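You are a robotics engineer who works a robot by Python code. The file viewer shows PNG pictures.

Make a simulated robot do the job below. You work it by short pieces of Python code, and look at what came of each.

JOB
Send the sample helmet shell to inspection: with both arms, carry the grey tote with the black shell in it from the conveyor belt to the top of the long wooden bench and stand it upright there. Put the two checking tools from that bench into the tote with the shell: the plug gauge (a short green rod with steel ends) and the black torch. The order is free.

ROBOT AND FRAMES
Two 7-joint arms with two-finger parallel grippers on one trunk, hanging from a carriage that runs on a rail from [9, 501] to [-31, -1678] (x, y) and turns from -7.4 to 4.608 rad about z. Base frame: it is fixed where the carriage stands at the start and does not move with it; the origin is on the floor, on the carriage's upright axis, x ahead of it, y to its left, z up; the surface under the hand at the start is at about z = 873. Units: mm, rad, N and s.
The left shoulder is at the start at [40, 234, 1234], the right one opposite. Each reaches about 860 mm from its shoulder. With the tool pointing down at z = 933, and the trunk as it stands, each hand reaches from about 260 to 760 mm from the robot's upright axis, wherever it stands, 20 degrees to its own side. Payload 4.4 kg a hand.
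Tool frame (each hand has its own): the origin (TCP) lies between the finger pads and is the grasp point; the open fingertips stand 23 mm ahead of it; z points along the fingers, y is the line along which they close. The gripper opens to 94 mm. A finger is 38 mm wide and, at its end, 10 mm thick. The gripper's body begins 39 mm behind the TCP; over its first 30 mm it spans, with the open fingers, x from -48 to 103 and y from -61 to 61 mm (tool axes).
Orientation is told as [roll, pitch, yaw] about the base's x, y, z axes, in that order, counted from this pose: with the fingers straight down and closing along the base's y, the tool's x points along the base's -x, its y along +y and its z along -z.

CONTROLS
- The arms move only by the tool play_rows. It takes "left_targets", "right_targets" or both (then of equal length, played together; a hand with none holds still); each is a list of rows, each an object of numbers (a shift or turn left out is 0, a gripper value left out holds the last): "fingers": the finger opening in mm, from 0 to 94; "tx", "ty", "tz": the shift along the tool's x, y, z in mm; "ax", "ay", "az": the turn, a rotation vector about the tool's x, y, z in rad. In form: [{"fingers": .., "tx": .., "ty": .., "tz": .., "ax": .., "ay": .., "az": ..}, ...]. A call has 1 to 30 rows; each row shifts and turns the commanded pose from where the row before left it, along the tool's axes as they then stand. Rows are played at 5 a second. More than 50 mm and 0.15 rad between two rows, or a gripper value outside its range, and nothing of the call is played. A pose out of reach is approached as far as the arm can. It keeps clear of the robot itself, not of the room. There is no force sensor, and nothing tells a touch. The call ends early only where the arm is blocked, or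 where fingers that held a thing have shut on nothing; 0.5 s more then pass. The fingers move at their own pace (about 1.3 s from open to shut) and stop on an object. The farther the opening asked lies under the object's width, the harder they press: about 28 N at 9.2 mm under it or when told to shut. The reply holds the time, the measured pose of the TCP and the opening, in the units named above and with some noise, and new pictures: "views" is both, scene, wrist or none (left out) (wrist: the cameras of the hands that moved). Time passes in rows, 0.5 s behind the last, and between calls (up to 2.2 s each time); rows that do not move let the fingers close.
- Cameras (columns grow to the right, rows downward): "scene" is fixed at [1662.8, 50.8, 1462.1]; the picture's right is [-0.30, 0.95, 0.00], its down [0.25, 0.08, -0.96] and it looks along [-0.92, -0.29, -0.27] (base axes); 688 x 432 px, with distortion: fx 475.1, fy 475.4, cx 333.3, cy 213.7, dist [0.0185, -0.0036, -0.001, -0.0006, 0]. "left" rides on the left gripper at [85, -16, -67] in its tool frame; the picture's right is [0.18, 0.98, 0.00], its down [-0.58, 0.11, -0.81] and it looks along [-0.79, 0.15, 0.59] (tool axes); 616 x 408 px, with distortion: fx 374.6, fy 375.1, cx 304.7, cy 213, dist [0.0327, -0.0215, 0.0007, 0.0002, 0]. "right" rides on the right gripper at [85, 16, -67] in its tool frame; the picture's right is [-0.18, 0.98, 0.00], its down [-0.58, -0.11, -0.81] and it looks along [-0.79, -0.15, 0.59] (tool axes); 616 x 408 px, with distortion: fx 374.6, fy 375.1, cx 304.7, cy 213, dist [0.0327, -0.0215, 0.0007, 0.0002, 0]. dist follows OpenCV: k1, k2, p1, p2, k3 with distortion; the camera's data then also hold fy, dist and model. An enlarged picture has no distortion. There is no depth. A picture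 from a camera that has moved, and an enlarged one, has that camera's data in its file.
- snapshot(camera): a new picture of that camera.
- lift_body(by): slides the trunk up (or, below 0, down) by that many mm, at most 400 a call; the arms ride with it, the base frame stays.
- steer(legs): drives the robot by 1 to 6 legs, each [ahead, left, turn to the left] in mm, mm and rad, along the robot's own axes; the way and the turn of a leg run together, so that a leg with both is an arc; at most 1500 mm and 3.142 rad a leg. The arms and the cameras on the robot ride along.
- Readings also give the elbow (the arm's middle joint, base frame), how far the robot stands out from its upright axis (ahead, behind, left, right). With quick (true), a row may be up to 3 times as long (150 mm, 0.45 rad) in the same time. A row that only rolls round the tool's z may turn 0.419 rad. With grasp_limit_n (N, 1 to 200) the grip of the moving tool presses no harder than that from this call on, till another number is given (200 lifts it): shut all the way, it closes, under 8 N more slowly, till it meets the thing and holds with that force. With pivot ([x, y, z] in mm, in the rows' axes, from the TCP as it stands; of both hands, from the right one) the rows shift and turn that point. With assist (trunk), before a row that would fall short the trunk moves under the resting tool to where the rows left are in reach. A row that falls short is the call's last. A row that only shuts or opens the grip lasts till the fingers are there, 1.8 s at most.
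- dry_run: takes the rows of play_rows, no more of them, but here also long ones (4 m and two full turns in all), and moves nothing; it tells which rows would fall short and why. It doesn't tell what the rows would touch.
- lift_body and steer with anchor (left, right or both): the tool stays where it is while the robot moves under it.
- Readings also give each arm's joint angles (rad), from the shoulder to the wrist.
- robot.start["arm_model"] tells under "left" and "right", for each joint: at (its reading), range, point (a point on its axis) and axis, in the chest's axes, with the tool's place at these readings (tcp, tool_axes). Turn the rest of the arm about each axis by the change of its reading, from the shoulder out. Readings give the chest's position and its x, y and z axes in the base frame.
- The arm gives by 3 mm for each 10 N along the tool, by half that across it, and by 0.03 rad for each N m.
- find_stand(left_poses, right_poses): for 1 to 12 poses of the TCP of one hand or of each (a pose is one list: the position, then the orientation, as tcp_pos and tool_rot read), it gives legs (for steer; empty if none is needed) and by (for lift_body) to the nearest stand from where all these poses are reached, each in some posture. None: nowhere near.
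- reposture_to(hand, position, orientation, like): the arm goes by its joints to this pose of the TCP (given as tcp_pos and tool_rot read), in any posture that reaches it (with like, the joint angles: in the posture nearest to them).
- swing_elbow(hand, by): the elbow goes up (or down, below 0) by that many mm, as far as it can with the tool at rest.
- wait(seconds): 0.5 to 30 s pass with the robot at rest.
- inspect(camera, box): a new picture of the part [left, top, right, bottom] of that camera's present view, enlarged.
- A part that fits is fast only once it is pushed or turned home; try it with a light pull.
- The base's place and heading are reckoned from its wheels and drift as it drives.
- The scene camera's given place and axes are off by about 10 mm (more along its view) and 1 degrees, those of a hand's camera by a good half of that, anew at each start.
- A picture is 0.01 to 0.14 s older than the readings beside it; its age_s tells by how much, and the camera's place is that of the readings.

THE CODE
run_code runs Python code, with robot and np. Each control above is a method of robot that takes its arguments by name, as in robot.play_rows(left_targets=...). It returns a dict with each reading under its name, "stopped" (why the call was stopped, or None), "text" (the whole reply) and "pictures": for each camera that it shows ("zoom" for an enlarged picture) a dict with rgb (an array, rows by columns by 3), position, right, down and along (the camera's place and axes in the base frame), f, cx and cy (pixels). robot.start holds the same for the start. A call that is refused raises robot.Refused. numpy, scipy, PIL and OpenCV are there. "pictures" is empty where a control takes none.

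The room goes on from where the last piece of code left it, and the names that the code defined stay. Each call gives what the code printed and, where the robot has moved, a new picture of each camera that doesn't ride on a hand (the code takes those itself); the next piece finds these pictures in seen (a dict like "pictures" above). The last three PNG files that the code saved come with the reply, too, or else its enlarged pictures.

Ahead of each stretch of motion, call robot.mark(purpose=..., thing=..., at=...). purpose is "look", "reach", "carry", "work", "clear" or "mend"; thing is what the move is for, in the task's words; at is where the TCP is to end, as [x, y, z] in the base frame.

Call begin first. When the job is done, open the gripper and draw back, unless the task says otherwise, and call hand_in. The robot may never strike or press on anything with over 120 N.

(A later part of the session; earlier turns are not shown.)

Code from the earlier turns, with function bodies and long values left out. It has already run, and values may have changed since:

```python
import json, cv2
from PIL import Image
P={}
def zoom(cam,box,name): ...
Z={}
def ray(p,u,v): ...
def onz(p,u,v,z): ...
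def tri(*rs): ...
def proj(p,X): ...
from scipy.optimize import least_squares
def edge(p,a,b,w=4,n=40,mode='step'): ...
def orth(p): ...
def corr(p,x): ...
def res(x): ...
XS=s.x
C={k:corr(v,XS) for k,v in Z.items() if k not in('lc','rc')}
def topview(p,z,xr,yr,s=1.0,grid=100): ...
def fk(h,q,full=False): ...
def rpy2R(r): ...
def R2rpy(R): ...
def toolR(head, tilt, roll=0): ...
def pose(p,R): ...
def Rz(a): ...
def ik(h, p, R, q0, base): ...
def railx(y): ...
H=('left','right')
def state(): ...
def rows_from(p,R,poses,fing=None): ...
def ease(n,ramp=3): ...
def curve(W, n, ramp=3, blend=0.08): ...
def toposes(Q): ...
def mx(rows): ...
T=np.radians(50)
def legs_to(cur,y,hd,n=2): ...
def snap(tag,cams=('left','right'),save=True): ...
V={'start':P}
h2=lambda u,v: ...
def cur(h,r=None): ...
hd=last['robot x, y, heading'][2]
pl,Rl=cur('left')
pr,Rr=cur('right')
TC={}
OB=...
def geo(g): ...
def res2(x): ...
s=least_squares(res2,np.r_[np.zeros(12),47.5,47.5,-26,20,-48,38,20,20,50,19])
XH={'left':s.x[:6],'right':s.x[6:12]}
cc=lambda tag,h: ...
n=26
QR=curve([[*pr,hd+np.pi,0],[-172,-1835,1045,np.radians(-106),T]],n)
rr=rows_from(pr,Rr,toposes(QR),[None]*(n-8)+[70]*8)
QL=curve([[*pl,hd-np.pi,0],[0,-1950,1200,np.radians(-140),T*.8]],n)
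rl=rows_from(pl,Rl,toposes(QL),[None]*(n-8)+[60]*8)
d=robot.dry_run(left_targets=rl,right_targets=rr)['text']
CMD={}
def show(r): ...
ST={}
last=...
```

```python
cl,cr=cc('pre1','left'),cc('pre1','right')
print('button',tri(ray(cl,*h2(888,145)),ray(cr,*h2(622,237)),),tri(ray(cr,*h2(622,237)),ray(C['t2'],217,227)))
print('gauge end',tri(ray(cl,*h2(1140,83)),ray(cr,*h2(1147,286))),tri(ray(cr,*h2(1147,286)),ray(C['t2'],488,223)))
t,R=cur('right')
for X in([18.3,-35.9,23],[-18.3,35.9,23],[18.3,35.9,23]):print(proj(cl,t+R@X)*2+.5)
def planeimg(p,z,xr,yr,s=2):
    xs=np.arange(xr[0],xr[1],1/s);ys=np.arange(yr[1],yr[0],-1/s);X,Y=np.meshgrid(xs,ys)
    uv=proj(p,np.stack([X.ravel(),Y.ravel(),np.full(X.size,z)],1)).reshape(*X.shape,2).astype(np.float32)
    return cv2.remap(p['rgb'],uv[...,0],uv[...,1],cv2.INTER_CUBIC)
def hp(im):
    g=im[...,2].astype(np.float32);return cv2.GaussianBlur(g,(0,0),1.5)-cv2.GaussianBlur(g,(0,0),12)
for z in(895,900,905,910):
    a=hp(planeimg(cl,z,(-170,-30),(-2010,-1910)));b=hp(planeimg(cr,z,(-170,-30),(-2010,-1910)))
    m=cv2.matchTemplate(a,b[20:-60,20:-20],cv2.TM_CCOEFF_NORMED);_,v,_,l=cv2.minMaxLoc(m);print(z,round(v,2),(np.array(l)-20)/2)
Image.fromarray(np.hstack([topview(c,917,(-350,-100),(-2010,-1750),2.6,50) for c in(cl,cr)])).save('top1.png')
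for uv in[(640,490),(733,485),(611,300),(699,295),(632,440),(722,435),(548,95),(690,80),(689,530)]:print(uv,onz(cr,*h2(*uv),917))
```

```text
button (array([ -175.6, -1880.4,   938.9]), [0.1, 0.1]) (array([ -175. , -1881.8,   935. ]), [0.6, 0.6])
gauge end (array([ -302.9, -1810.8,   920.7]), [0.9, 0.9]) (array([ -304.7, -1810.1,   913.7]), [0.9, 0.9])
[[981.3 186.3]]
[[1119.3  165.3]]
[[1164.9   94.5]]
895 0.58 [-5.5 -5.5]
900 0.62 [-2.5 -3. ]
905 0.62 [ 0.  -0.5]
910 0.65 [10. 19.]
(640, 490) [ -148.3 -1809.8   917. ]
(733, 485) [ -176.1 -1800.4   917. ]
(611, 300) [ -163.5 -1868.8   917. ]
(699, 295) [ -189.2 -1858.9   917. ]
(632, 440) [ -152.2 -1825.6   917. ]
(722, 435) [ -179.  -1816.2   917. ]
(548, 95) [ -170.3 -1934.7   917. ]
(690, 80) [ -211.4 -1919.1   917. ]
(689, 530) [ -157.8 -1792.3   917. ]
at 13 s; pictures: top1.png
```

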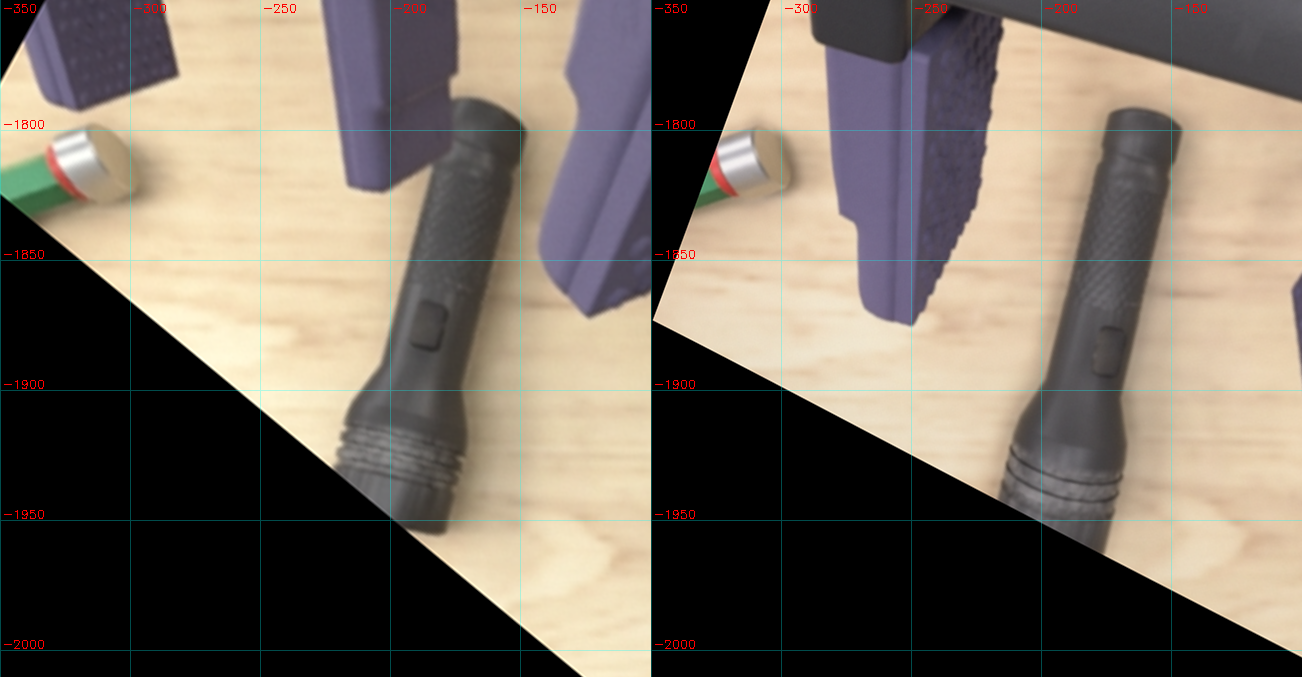

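```python
def go(n,left=None,right=None,fl=None,fr=None,ramp=3,blend=.08,dry=False,extra=None,**kw):
    global last
    a={};Qs={}
    for h,W,f in(('left',left,fl),('right',right,fr)):
        if W is None:continue
        Q=W if isinstance(W,np.ndarray) else curve([list(CMD[h])]+[list(w) for w in W],n,ramp,blend)
        Qs[h]=Q
        ff=[(f or {}).get(i) for i in range(len(Q))]
        rows=rows_from(CMD[h][:3],toolR(*CMD[h][3:]),toposes(Q),ff)
        print(h,'max step',[float(v) for v in mx(rows)])
        if extra:rows+=extra[h]
        a[h+'_targets']=rows
    d=robot.dry_run(**a)['text']
    if dry or not d.startswith('every'):
        print('DRY:',d);return False
    last=robot.play_rows(**a,**kw);show(last)
    for h in Qs:CMD[h]=Qs[h][-1]
    return last['stopped'] is None
rad=np.radians
ok=go(7,right=[[-167,-1828,934,rad(-103.3),T]],fr={0:55},extra={'right':[{'fingers':0}]})
snap('grip1',('right',));
Z['g1']=zoom('scene',[30,130,150,205],'g1')
```

```text
right max step [26.5, 0.011]
time: 15.5
left_tcp_pos: [-2.0, -1948.7, 1199.9]
left_tool_rot: [-0.001, 0.695, 0.695]
left_finger_gap: 60.4
left_joint angles: [2.246, 1.164, -2.115, 2.053, -1.66, 0.916, 0.564]
left_elbow: [385.3, -1771.5, 1329.2]
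right_tcp_pos: [-166.4, -1828.4, 935.8]
right_tool_rot: [-0.005, 0.871, 1.336]
right_finger_gap: 29.8
right_joint angles: [1.581, -0.042, -2.157, 1.738, -2.639, 1.185, 2.019]
right_elbow: [-391.4, -1603.4, 1219.6]
right joints allow a turn about the tool's z of: [1.396, -5.411]
trunk travel left (down, up): [-371.0, 399.0]
robot x, y, heading: [-24.7, -1336.2, -2.073]
chest position: [-24.4, -1337.4, 1234.1] 
stopped: None
g1 (433, 688, 3) {'position': [1662.8, 50.8, 1462.1], 'right': [-0.3009, 0.9536, 0.0], 'down': [0.2543, 0.0802, -0.9638], 'along': [-0.9191, -0.29, -0.2667], 'f': 2752.2, 'cx': 1744.1, 'cy': 482.1, 'age_s': 0.064}
at 16 s; pictures: scene, right.png, g1.png
```

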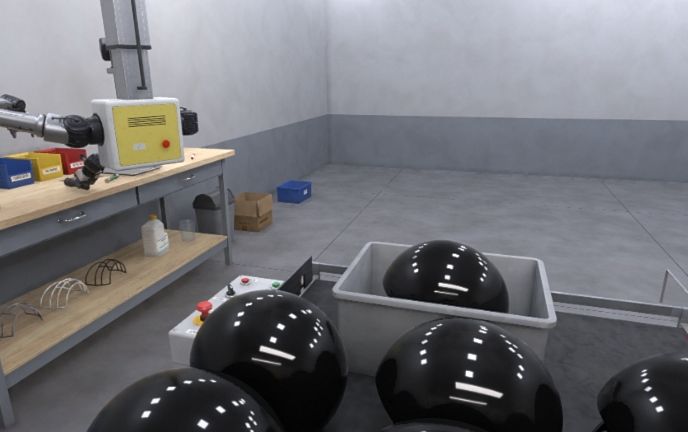

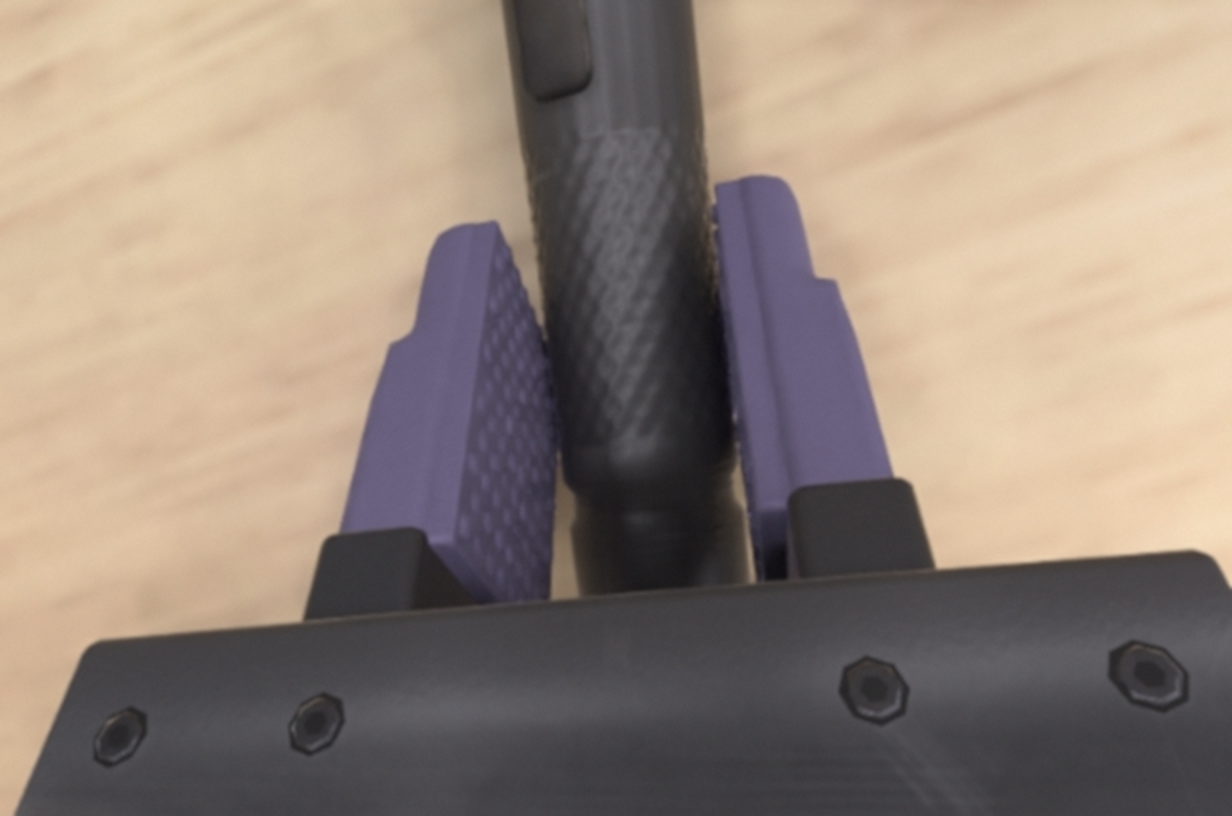

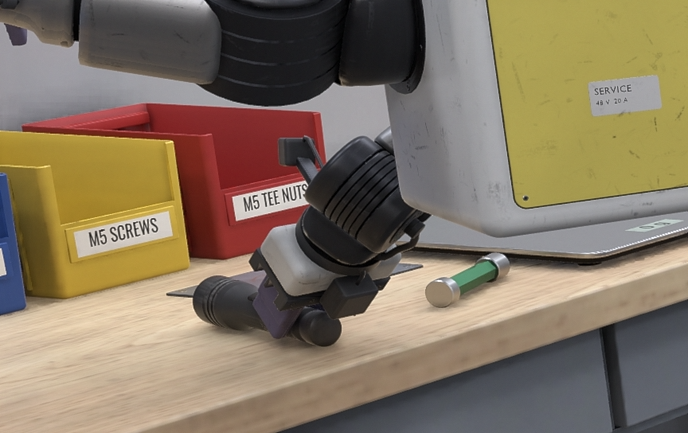

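```python
def rb(X):
    x,y,a=last['robot x, y, heading'];return list(Rz(a)@np.array(X,float)+[x,y,0])
robot.mark(purpose='carry',thing='black torch',at=[680,-155,1020])
ok=go(16,right=[[-169,-1826,1040,rad(-103.3),T],rb([630,-290,1260])+[hd,0.1]],blend=.07)
if ok and last['right_finger_gap']>20:
    robot.mark(purpose='reach',thing='plug gauge',at=[-340,-1822,933])
    ok=go(12,left=[[-345,-1822,1015,rad(-161),T]],fl={6:50})
snap('pre2');ST['pre2']=last
```

```text
right max step [44.0, 0.076]
time: 19.1
left_tcp_pos: [-1.8, -1948.5, 1199.9]
left_tool_rot: [-0.001, 0.695, 0.695]
left_finger_gap: 60.4
left_joint angles: [2.244, 1.164, -2.115, 2.053, -1.66, 0.916, 0.565]
left_elbow: [382.8, -1770.3, 1328.2]
right_tcp_pos: [-582.5, -1747.9, 1261.6]
right_tool_rot: [-0.001, 0.102, 1.07]
right_finger_gap: 29.0
right_joint angles: [2.089, 0.639, -1.95, 1.244, -1.216, 1.567, 0.541]
right_elbow: [-562.4, -1408.3, 1382.6]
right joints allow a turn about the tool's z of: [2.618, -3.491]
trunk travel left (down, up): [-371.0, 399.0]
robot x, y, heading: [-24.8, -1336.2, -2.073]
chest position: [-23.4, -1336.3, 1234.4] 
stopped: None
left max step [44.8, 0.044]
time: 22.0
left_tcp_pos: [-344.8, -1821.3, 1017.1]
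left_tool_rot: [0.003, 0.875, 0.331]
left_finger_gap: 50.0
left_joint angles: [1.616, 0.33, -1.953, 1.726, -2.475, 0.639, 1.236]
left_elbow: [71.8, -1843.9, 1239.8]
right_tcp_pos: [-582.2, -1748.0, 1261.3]
right_tool_rot: [-0.001, 0.102, 1.07]
right_finger_gap: 29.1
right_joint angles: [2.103, 0.635, -1.974, 1.244, -1.203, 1.557, 0.538]
right_elbow: [-557.6, -1409.9, 1385.4]
left joints allow a turn about the tool's z of: [5.061, -3.142]
trunk travel left (down, up): [-371.0, 399.0]
robot x, y, heading: [-24.8, -1336.2, -2.073]
chest position: [-23.2, -1336.4, 1234.0] 
stopped: None
at 22 s; pictures: scene, left.png, right.png
```

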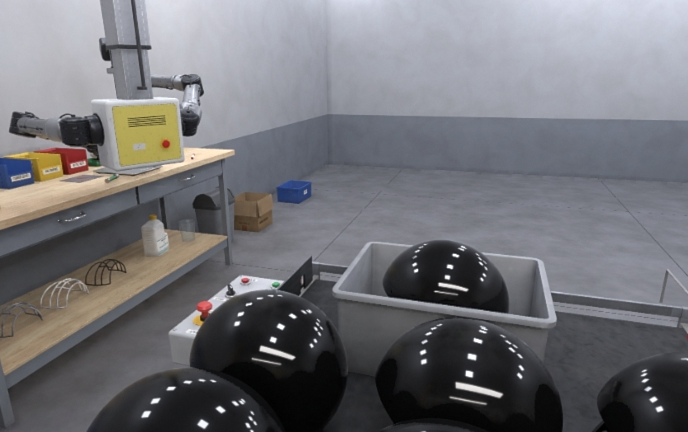

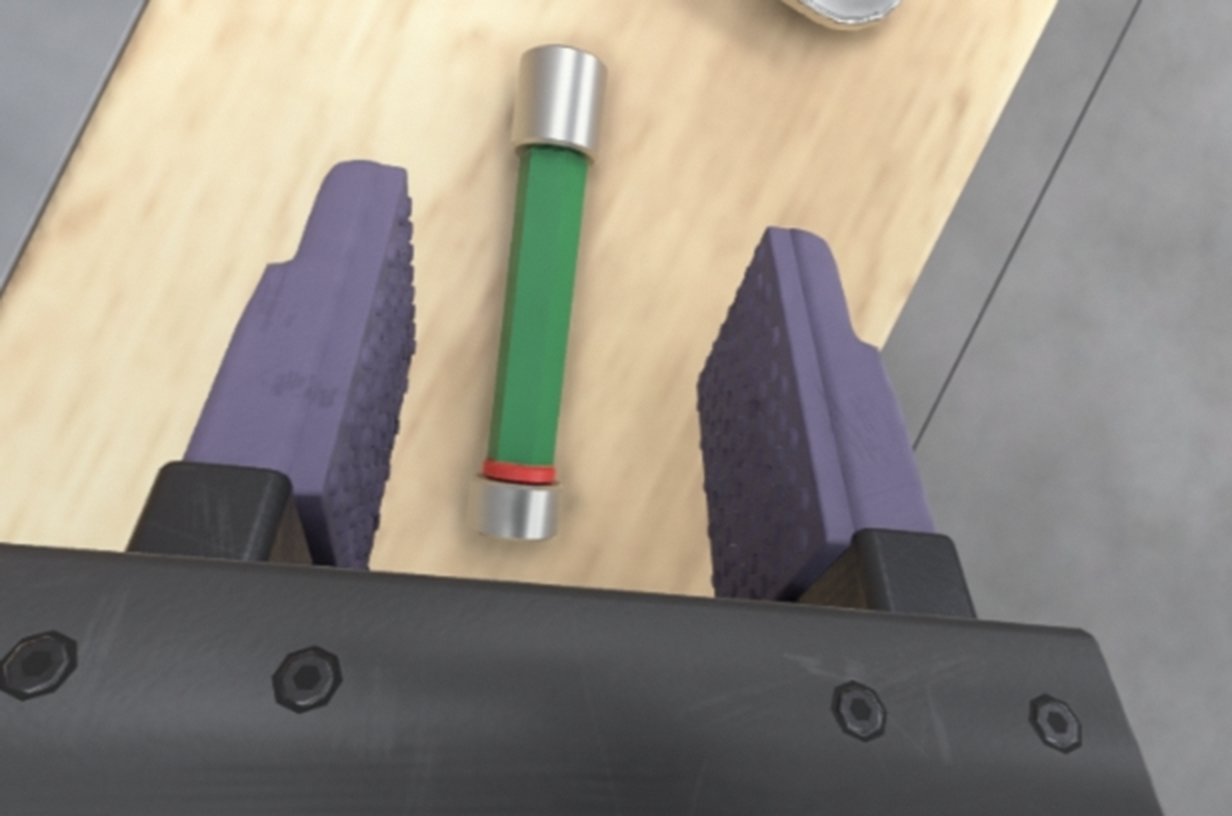

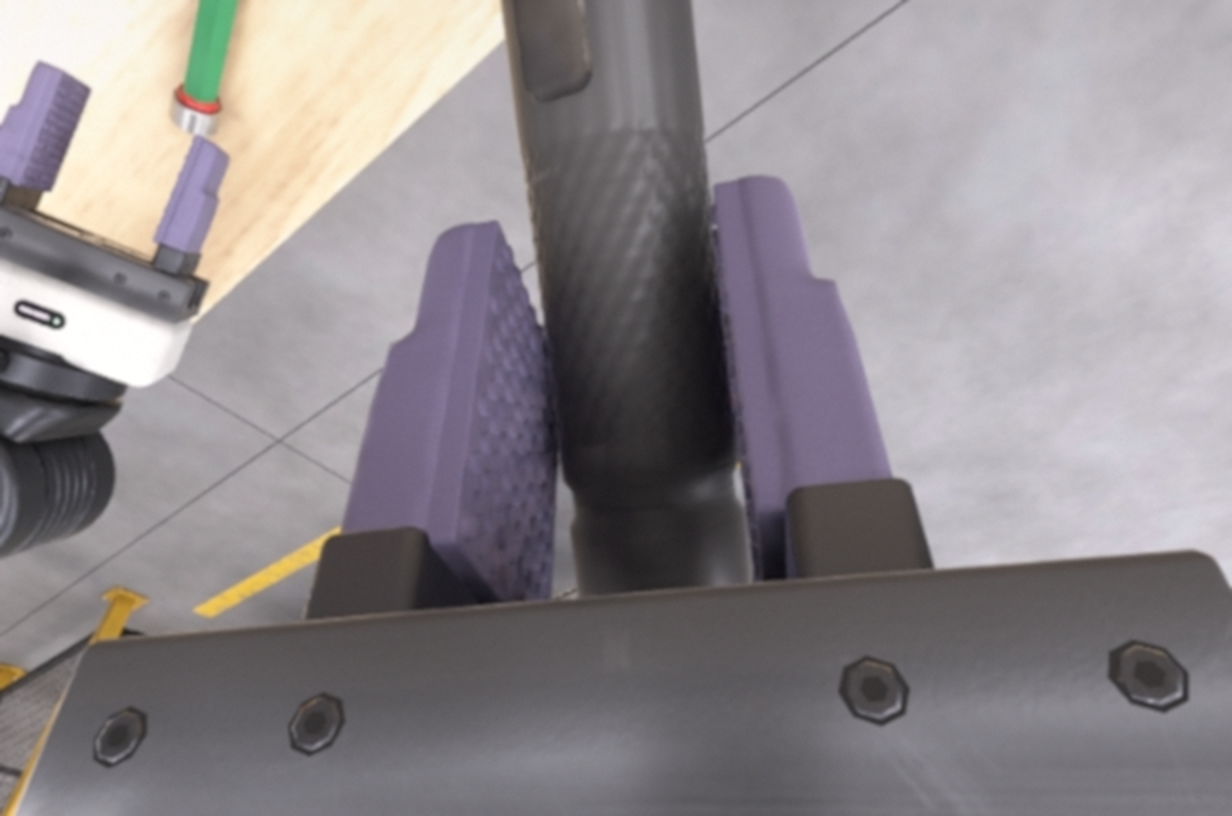

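```python
cl2=cc('pre2','left')
for uv in[(470,527),(560,533),(472,480),(562,486),(490,455),(555,459),(520,160),(586,166),(520,58),(607,68)]:print(uv,onz(cl2,*h2(*uv),912.5))
print('red ring top',tri(ray(cl2,*h2(519,472)),ray(cl,*h2(1166,41))),tri(ray(cl2,*h2(519,472)),ray(cr,*h2(1216,224))))
def planez(c1,c2,xr,yr,zs,m=16):
    for z in zs:
        a=hp(planeimg(c1,z,xr,yr));b=hp(planeimg(c2,z,xr,yr))
        mm=cv2.matchTemplate(a,b[m:-m,m:-m],cv2.TM_CCOEFF_NORMED);_,v,_,l=cv2.minMaxLoc(mm);print(z,round(v,2),(np.array(l)-m)/2)
planez(cl2,cl,(-330,-260),(-1945,-1870),(895,900,905))
Image.fromarray(np.hstack([topview(c,900,(-450,-200),(-1980,-1720),2.6,50) for c in(cl2,cl)])).save('top1.png')
Z['g2']=zoom('scene',[50,140,140,200],'g2')
```

```text
(470, 527) [ -302.2 -1820.6   912.5]
(560, 533) [ -311.  -1796.7   912.5]
(472, 480) [ -314.4 -1825.8   912.5]
(562, 486) [ -323.4 -1802.1   912.5]
(490, 455) [ -322.9 -1824.3   912.5]
(555, 459) [ -329.6 -1807.3   912.5]
(520, 160) [ -399.6 -1851.5   912.5]
(586, 166) [ -406.8 -1834.9   912.5]
(520, 58) [ -423.8 -1863.    912.5]
(607, 68) [ -433.1 -1841.1   912.5]
red ring top (array([ -323.6, -1817.6,   921.7]), [2.0, 2.0]) (array([ -322.9, -1817.3,   921.5]), [1.6, 1.6])
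895 0.16 [8.  0.5]
900 0.18 [5.  0.5]
905 0.18 [2.5 0.5]
g2 (433, 688, 3) {'position': [1662.8, 50.8, 1462.1], 'right': [-0.3009, 0.9536, 0.0], 'down': [0.2543, 0.0802, -0.9638], 'along': [-0.9191, -0.29, -0.2667], 'f': 3435.5, 'cx': 2056.7, 'cy': 529.9, 'age_s': 0.067}
at 22 s; pictures: top1.png, g2.png
```

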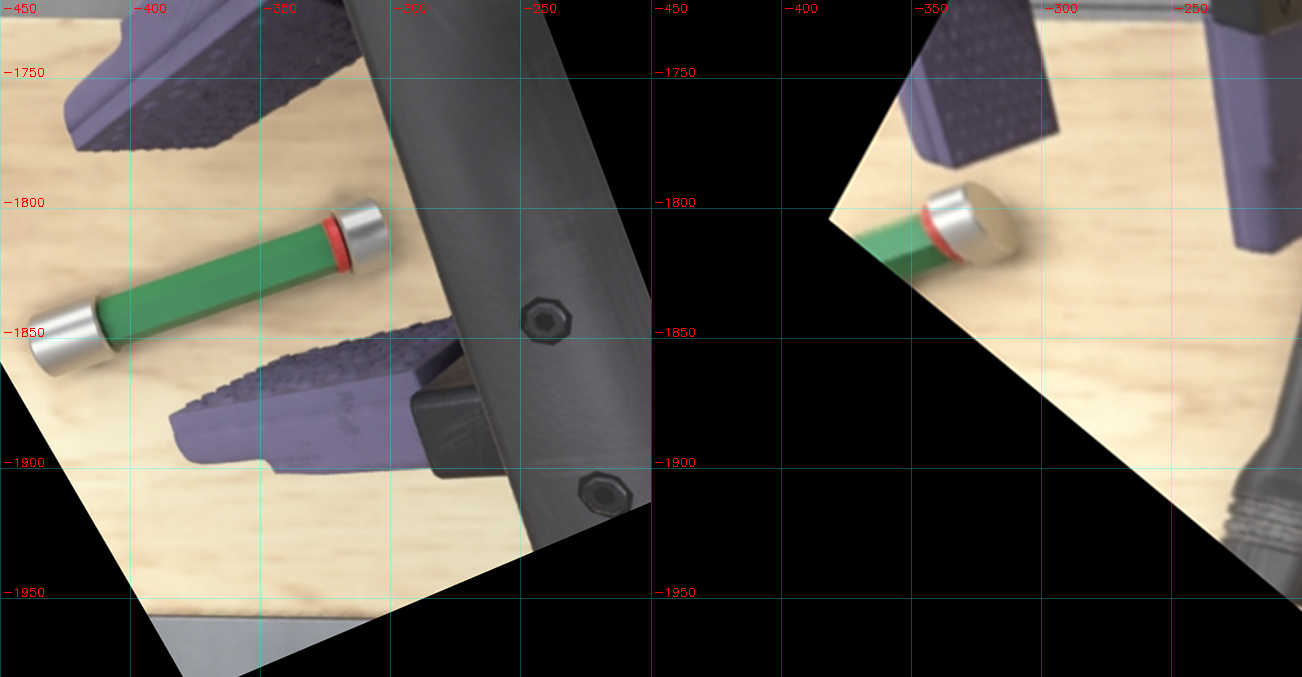

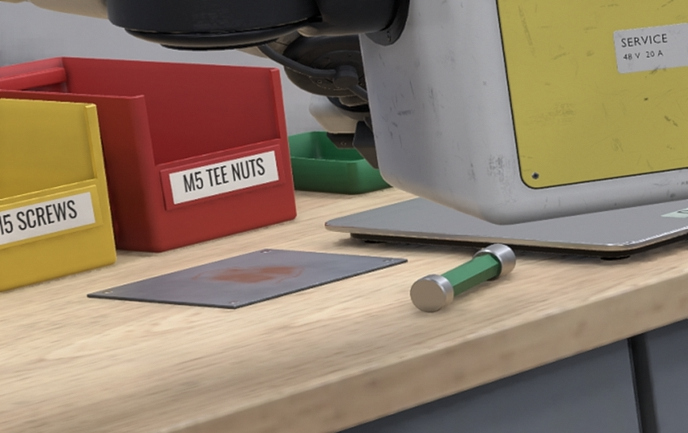

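```python
ok=go(6,left=[[-337,-1820.5,931,rad(-160.4),rad(55)]],fl={0:44},extra={'left':[{'fingers':0}]})
snap('grip2',('left',));
Z['g2']=zoom('scene',[50,140,140,200],'g2')
```

```text
left max step [22.9, 0.024]
time: 24.4
left_tcp_pos: [-337.5, -1819.6, 932.8]
left_tool_rot: [0.002, 0.96, 0.342]
left_finger_gap: 17.9
left_joint angles: [1.346, 0.358, -1.873, 1.665, -2.838, 0.634, 1.323]
left_elbow: [84.2, -1842.3, 1143.7]
right_tcp_pos: [-582.6, -1748.2, 1261.5]
right_tool_rot: [-0.001, 0.102, 1.07]
right_finger_gap: 29.1
right_joint angles: [2.101, 0.635, -1.974, 1.244, -1.203, 1.555, 0.538]
right_elbow: [-557.6, -1409.9, 1385.4]
left joints allow a turn about the tool's z of: [4.363, -3.316]
trunk travel left (down, up): [-371.0, 399.0]
robot x, y, heading: [-24.7, -1336.2, -2.073]
chest position: [-23.6, -1336.5, 1234.3] 
stopped: None
g2 (433, 688, 3) {'position': [1662.8, 50.8, 1462.1], 'right': [-0.3009, 0.9536, 0.0], 'down': [0.2543, 0.0802, -0.9638], 'along': [-0.9191, -0.29, -0.2667], 'f': 3435.5, 'cx': 2056.7, 'cy': 529.9, 'age_s': 0.057}
at 24 s; pictures: scene, left.png, g2.png
```

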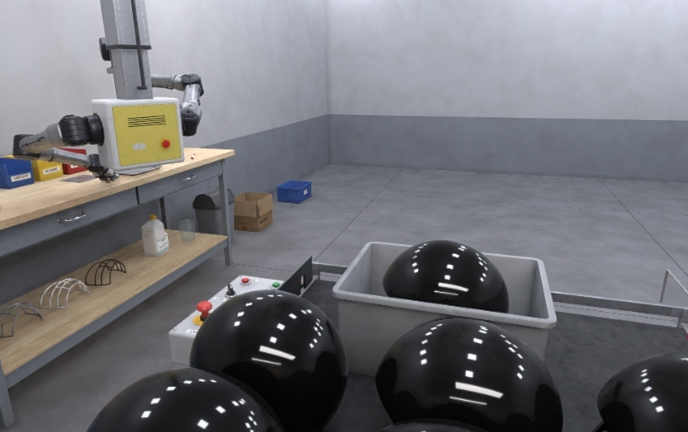

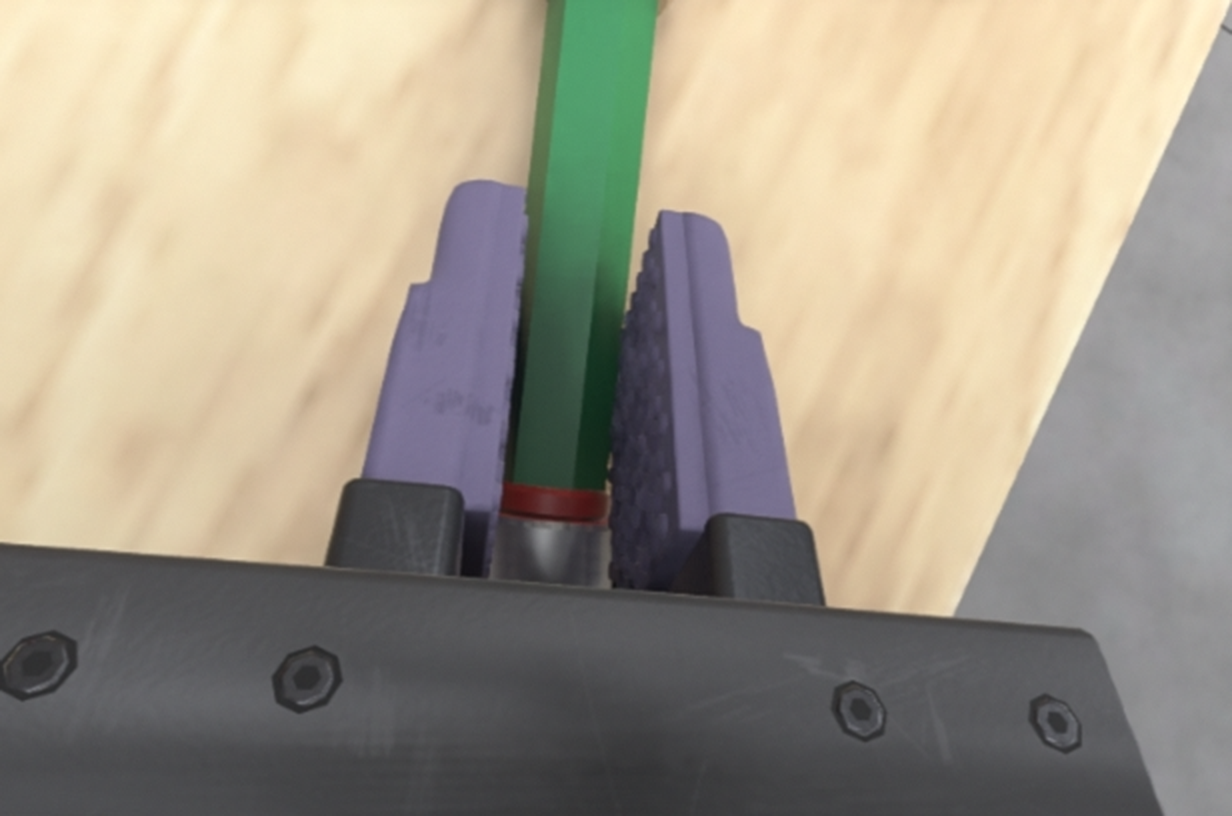

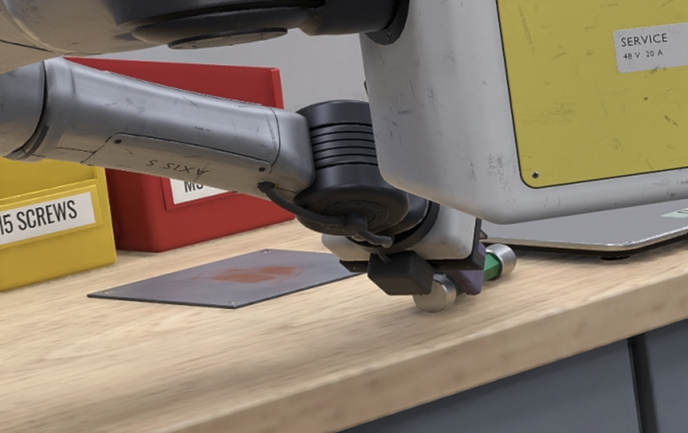

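```python
robot.mark(purpose='carry',thing='plug gauge',at=[680,150,1020])
ok=go(13,left=[[-338,-1823,1030,rad(-160),rad(55)],rb([700,160,1270])+[hd,rad(48)]],blend=.07)
snap('lift2',('left',))
l0,r0=cc('start','left'),cc('start','right');lc,rc=corr(Z['lc'],XH['left']),corr(Z['rc'],XH['right'])
print('far left inner',tri(ray(C['tote'],609,265),ray(lc,306,353)))
print('far right inner',tri(ray(C['tote'],73,191),ray(rc,252,346)))
sil=[(C['tote'],u) for u in[(186,170),(197,140),(220,110),(262,79),(300,66),(335,63),(380,69),(420,86),(460,116),(487,155),(503,195),(508,230)]]
sil+=[(lc,u) for u in[(219,5),(220,45),(215,90),(198,135),(165,180),(120,214),(65,241)]]
sil+=[(l0,h2(*u)) for u in[(2,166),(50,189),(100,202)]]
sil+=[(rc,u) for u in[(410,3),(394,50),(386,100),(391,145),(408,178),(426,196)]]
sil+=[(r0,h2(*u)) for u in[(1110,207),(1170,207),(1228,195)]]
RS=[ray(c,*u) for c,u in sil]
def rs(x):
    out=[]
    for o,d in RS:
        M=np.diag(1/x[3:6])@Rz(x[6]).T;o2=M@(o-x[:3]);d2=M@d;d2/=np.linalg.norm(d2)
        out.append((np.linalg.norm(np.cross(o2,d2))-1)*115)
    return np.r_[out,x[6]*3]
s=least_squares(rs,[737,0,1000,110,125,115,0]);SH=s.x;print(SH,np.degrees(SH[6]),s.fun)
```

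```text
left max step [42.6, 0.093]
time: 27.5
left_tcp_pos: [-222.7, -2023.6, 1271.6]
left_tool_rot: [-0.001, 0.836, 1.065]
left_finger_gap: 17.5
left_joint angles: [2.004, 0.511, -1.845, 1.459, -1.908, 1.08, 1.077]
left_elbow: [147.8, -1836.5, 1368.3]
right_tcp_pos: [-582.4, -1747.9, 1261.3]
right_tool_rot: [-0.001, 0.102, 1.07]
right_finger_gap: 29.1
right_joint angles: [2.108, 0.634, -1.986, 1.244, -1.194, 1.55, 0.536]
right_elbow: [-556.4, -1412.6, 1387.0]
left joints allow a turn about the tool's z of: [4.014, -2.094]
trunk travel left (down, up): [-371.0, 399.0]
robot x, y, heading: [-24.7, -1336.2, -2.073]
chest position: [-23.4, -1336.2, 1234.5] 
stopped: None
far left inner (array([ 877.5,  183.7, 1053.7]), [1.9, 1.9])
far right inner (array([ 872. , -192.2, 1054. ]), [2.1, 2.1])
[ 744.1    1.7 1013.2   98.6  128.6  109.3    0.1] 5.076655102750298 [ 1.6  1.5  1.2  3.   3.7  3.   1.5 -1.7 -4.5 -7.1 -5.3 -1.3  5.9  3.8
  2.8  1.8  1.  -0.1  0.4 -3.9 -2.4 -2.6 -7.7 -5.5 -1.6  2.2  3.7  3.5
 -1.1  0.7  0.3  0.3]
at 27 s; pictures: scene, left.png
```

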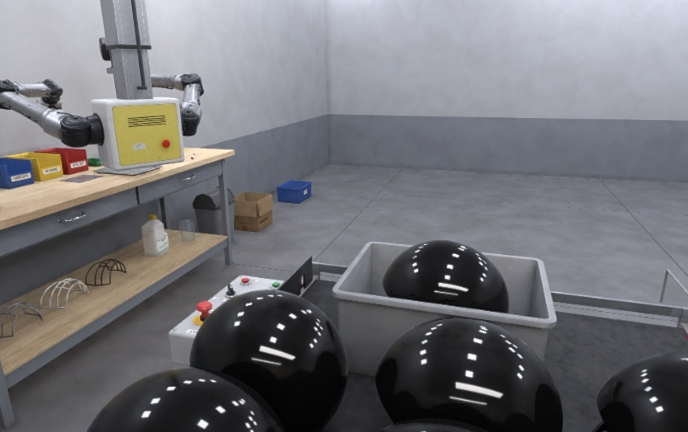

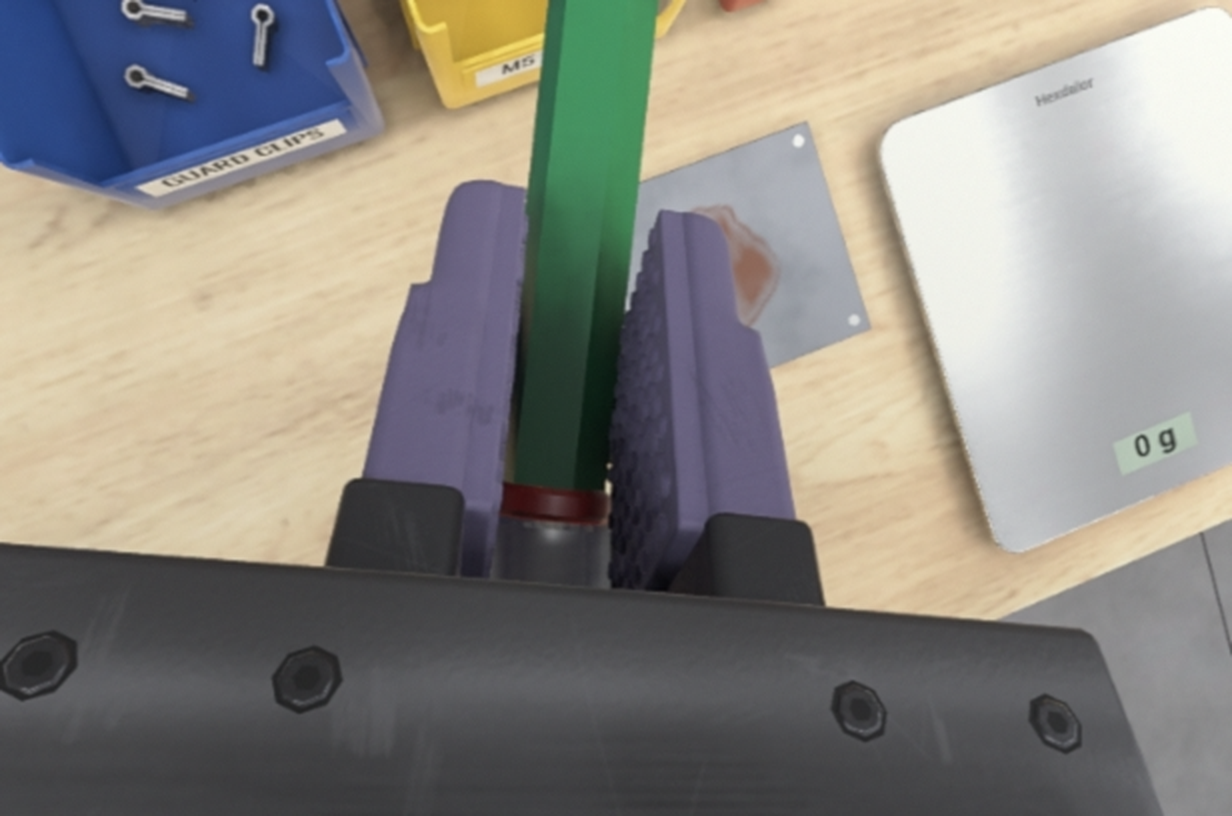

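```python
lg=legs_to(last['robot x, y, heading'],12,-0.045);print(lg)
robot.mark(purpose='carry',thing='plug gauge and black torch',at=[675,150,1020])
last=robot.steer(legs=lg);show(last)
snap('back');ST['back']=last
Z['k1']=zoom('scene',[280,60,600,340],'k1')
```

```text
[[-703.7995617626277, 16.296793352143204, 1.014], [-358.1011512967187, 606.1047550141756, 1.014]]
time: 35.1
left_tcp_pos: [706.5, 131.5, 1271.9]
left_tool_rot: [-0.003, 0.837, 3.094]
left_finger_gap: 17.5
left_joint angles: [2.004, 0.513, -1.845, 1.461, -1.908, 1.079, 1.079]
left_elbow: [367.9, 382.6, 1371.0]
right_tcp_pos: [617.9, -312.5, 1260.6]
right_tool_rot: [-0.001, 0.101, 3.099]
right_finger_gap: 29.1
right_joint angles: [2.108, 0.632, -1.986, 1.241, -1.194, 1.55, 0.534]
right_elbow: [304.1, -440.2, 1384.9]
trunk travel left (down, up): [-372.0, 398.0]
robot x, y, heading: [-0.9, 5.8, -0.045]
chest position: [-0.7, 5.4, 1234.6]
cut short: leg 1, 2 
stopped: None
k1 (433, 688, 3) {'position': [1662.8, 50.8, 1462.1], 'right': [-0.3009, 0.9536, 0.0], 'down': [0.2543, 0.0802, -0.9638], 'along': [-0.9191, -0.29, -0.2667], 'f': 737.1, 'cx': 179.2, 'cy': 237.4, 'age_s': 0.036}
at 35 s; pictures: scene, left.png, right.png, k1.png
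```

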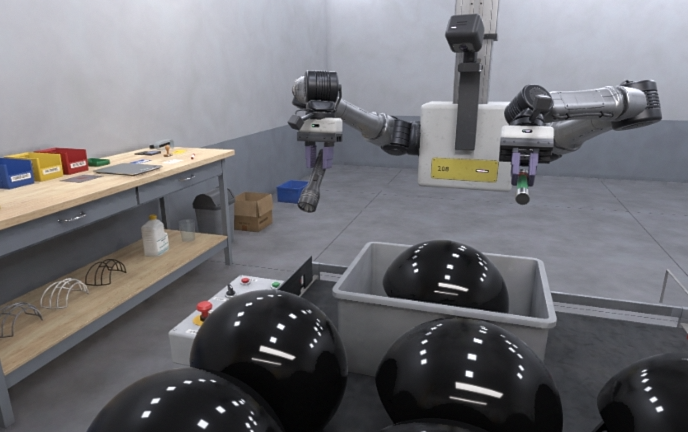

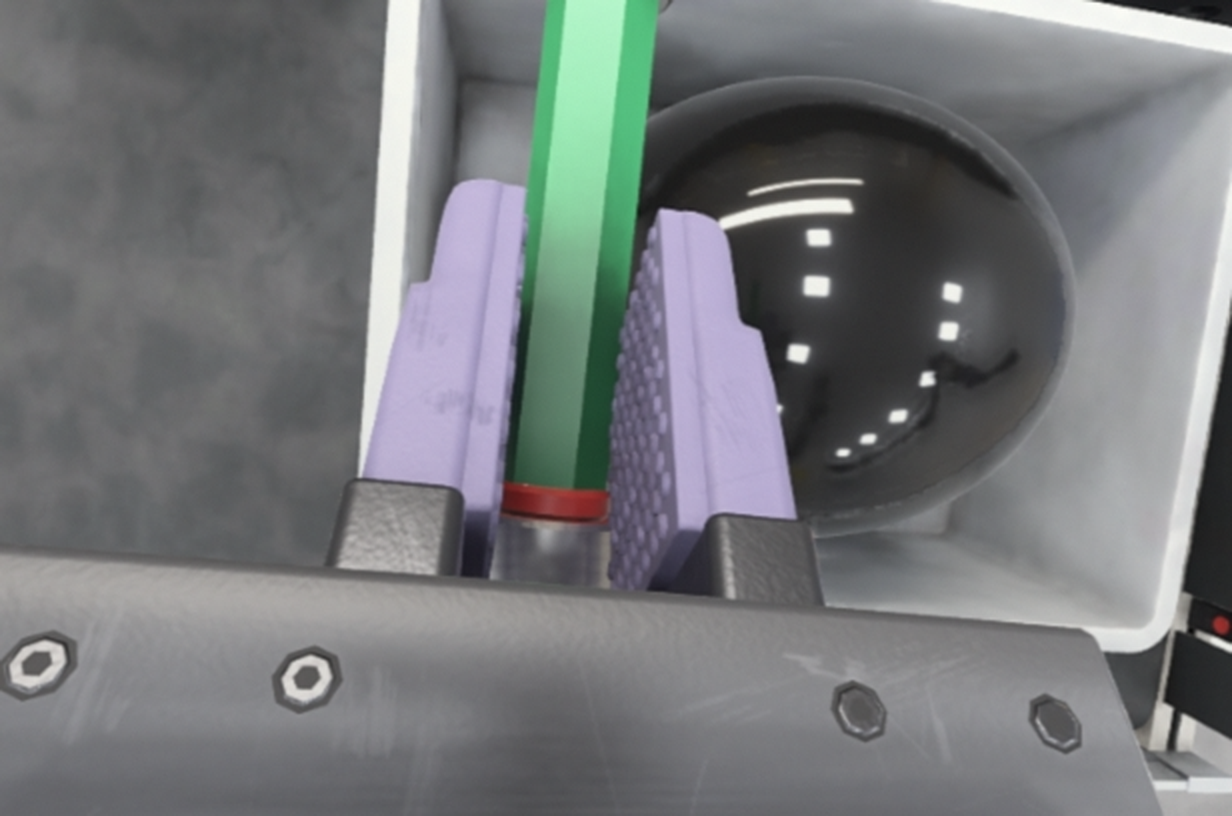

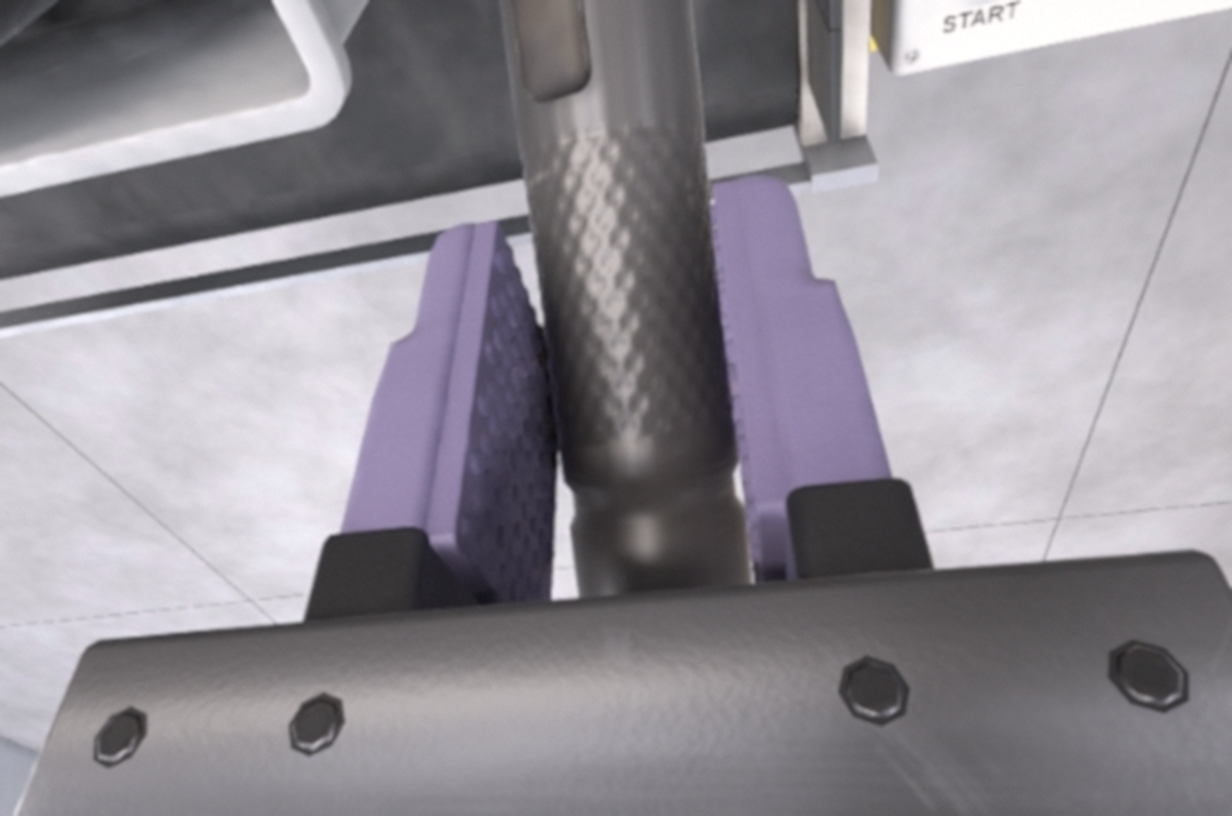

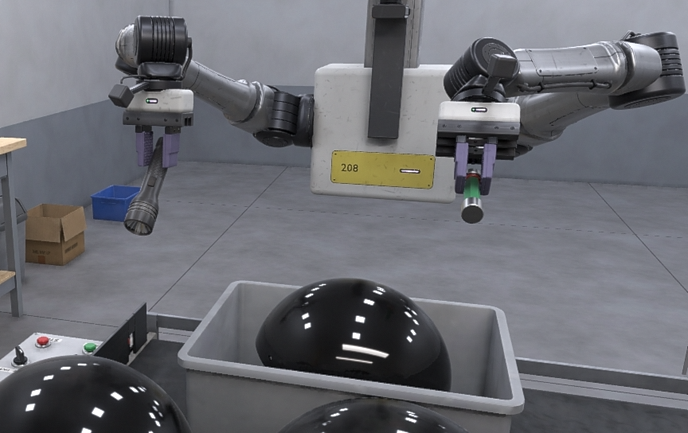

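```python
lb,rbk=cc('back','left'),cc('back','right')
Image.fromarray(np.hstack([topview(c,1053.5,(540,920),(-260,260),1.8,50) for c in(lb,rbk)])).save('top1.png')
def eline(c,a,b,z,w=3):
    e=edge(c,h2(*a),h2(*b),w=w);return [onz(c,*q,z)[:2] for q in e]
print('L outer',eline(lb,(388,5),(360,460),1053.5),'L inner',eline(lb,(419,5),(402,300),1053.5))
print('far inner',eline(lb,(950,3),(1225,50),1053.5),'R outer',eline(lb,(1226,300),(1180,600),1053.5))
print('near outer (R cam)',eline(rbk,(5,194),(310,129),1053.5),'R inner',eline(rbk,(273,3),(303,65),1053.5))
print('start L outer',eline(l0,(504,5),(481,270),1053.5),'inner',eline(l0,(477,5),(462,270),1053.5))
print('start R inner',eline(r0,(827,5),(813,270),1053.5))
print('floor corners',onz(lb,*h2(460,79),877),onz(lb,*h2(947,535),877))
Z['k2']=zoom('scene',[270,110,380,220],'k2');Z['k3']=zoom('scene',[480,90,580,215],'k3')
for h,k in(('right','k2'),('left','k3')):
    t,R=cur(h);g=last[h+'_finger_gap']/2+.8
    print(h,proj(corr(Z[k],XS),[t+R@[18.3,-g,23],t+R@[18.3,g,23],t+R@[26.3,-39.4,-48.2],t+R@[26.3,39.4,-48.2]]))
```

```text
L outer [array([839.2, 195.5]), array([657.7, 197.6])] L inner [array([841. , 183.3]), array([725.5, 185. ])]
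far inner [array([873.8, -39.9]), array([ 872.3, -177.5])] R outer [array([ 760.9, -202.8]), array([ 612.7, -201.1])]
near outer (R cam) [array([589.5, -35.3]), array([ 586.3, -176.7])] R inner [array([ 629.9, -188.1]), array([ 609. , -187.8])]
start L outer [array([678.1, 200.2]), array([853.4, 198.3])] inner [array([680.6, 187.7]), array([856., 185.])]
start R inner [array([ 683.4, -190.8]), array([ 856.6, -194.6])]
floor corners [871.4 179.4 877. ] [ 598.8 -189.4  877. ]
k2 (433, 688, 3) {'position': [1662.8, 50.8, 1462.1], 'right': [-0.3009, 0.9536, 0.0], 'down': [0.2543, 0.0802, -0.9638], 'along': [-0.9191, -0.29, -0.2667], 'f': 1874.6, 'cx': 376.6, 'cy': 408.1, 'age_s': 0.036}
k3 (433, 688, 3) {'position': [1662.8, 50.8, 1462.1], 'right': [-0.3009, 0.9536, 0.0], 'down': [0.2543, 0.0802, -0.9638], 'along': [-0.9191, -0.29, -0.2667], 'f': 1652.1, 'cx': -337.7, 'cy': 428.2, 'age_s': 0.036}
right [[334.  231.5]
 [285.8 228.5]
 [370.6 111.2]
 [244.6 106.2]]
left [[343.6 292.9]
 [305.4 290.7]
 [410.8 182.1]
 [257.4 176.5]]
at 35 s; pictures: top1.png, k2.png, k3.png
```

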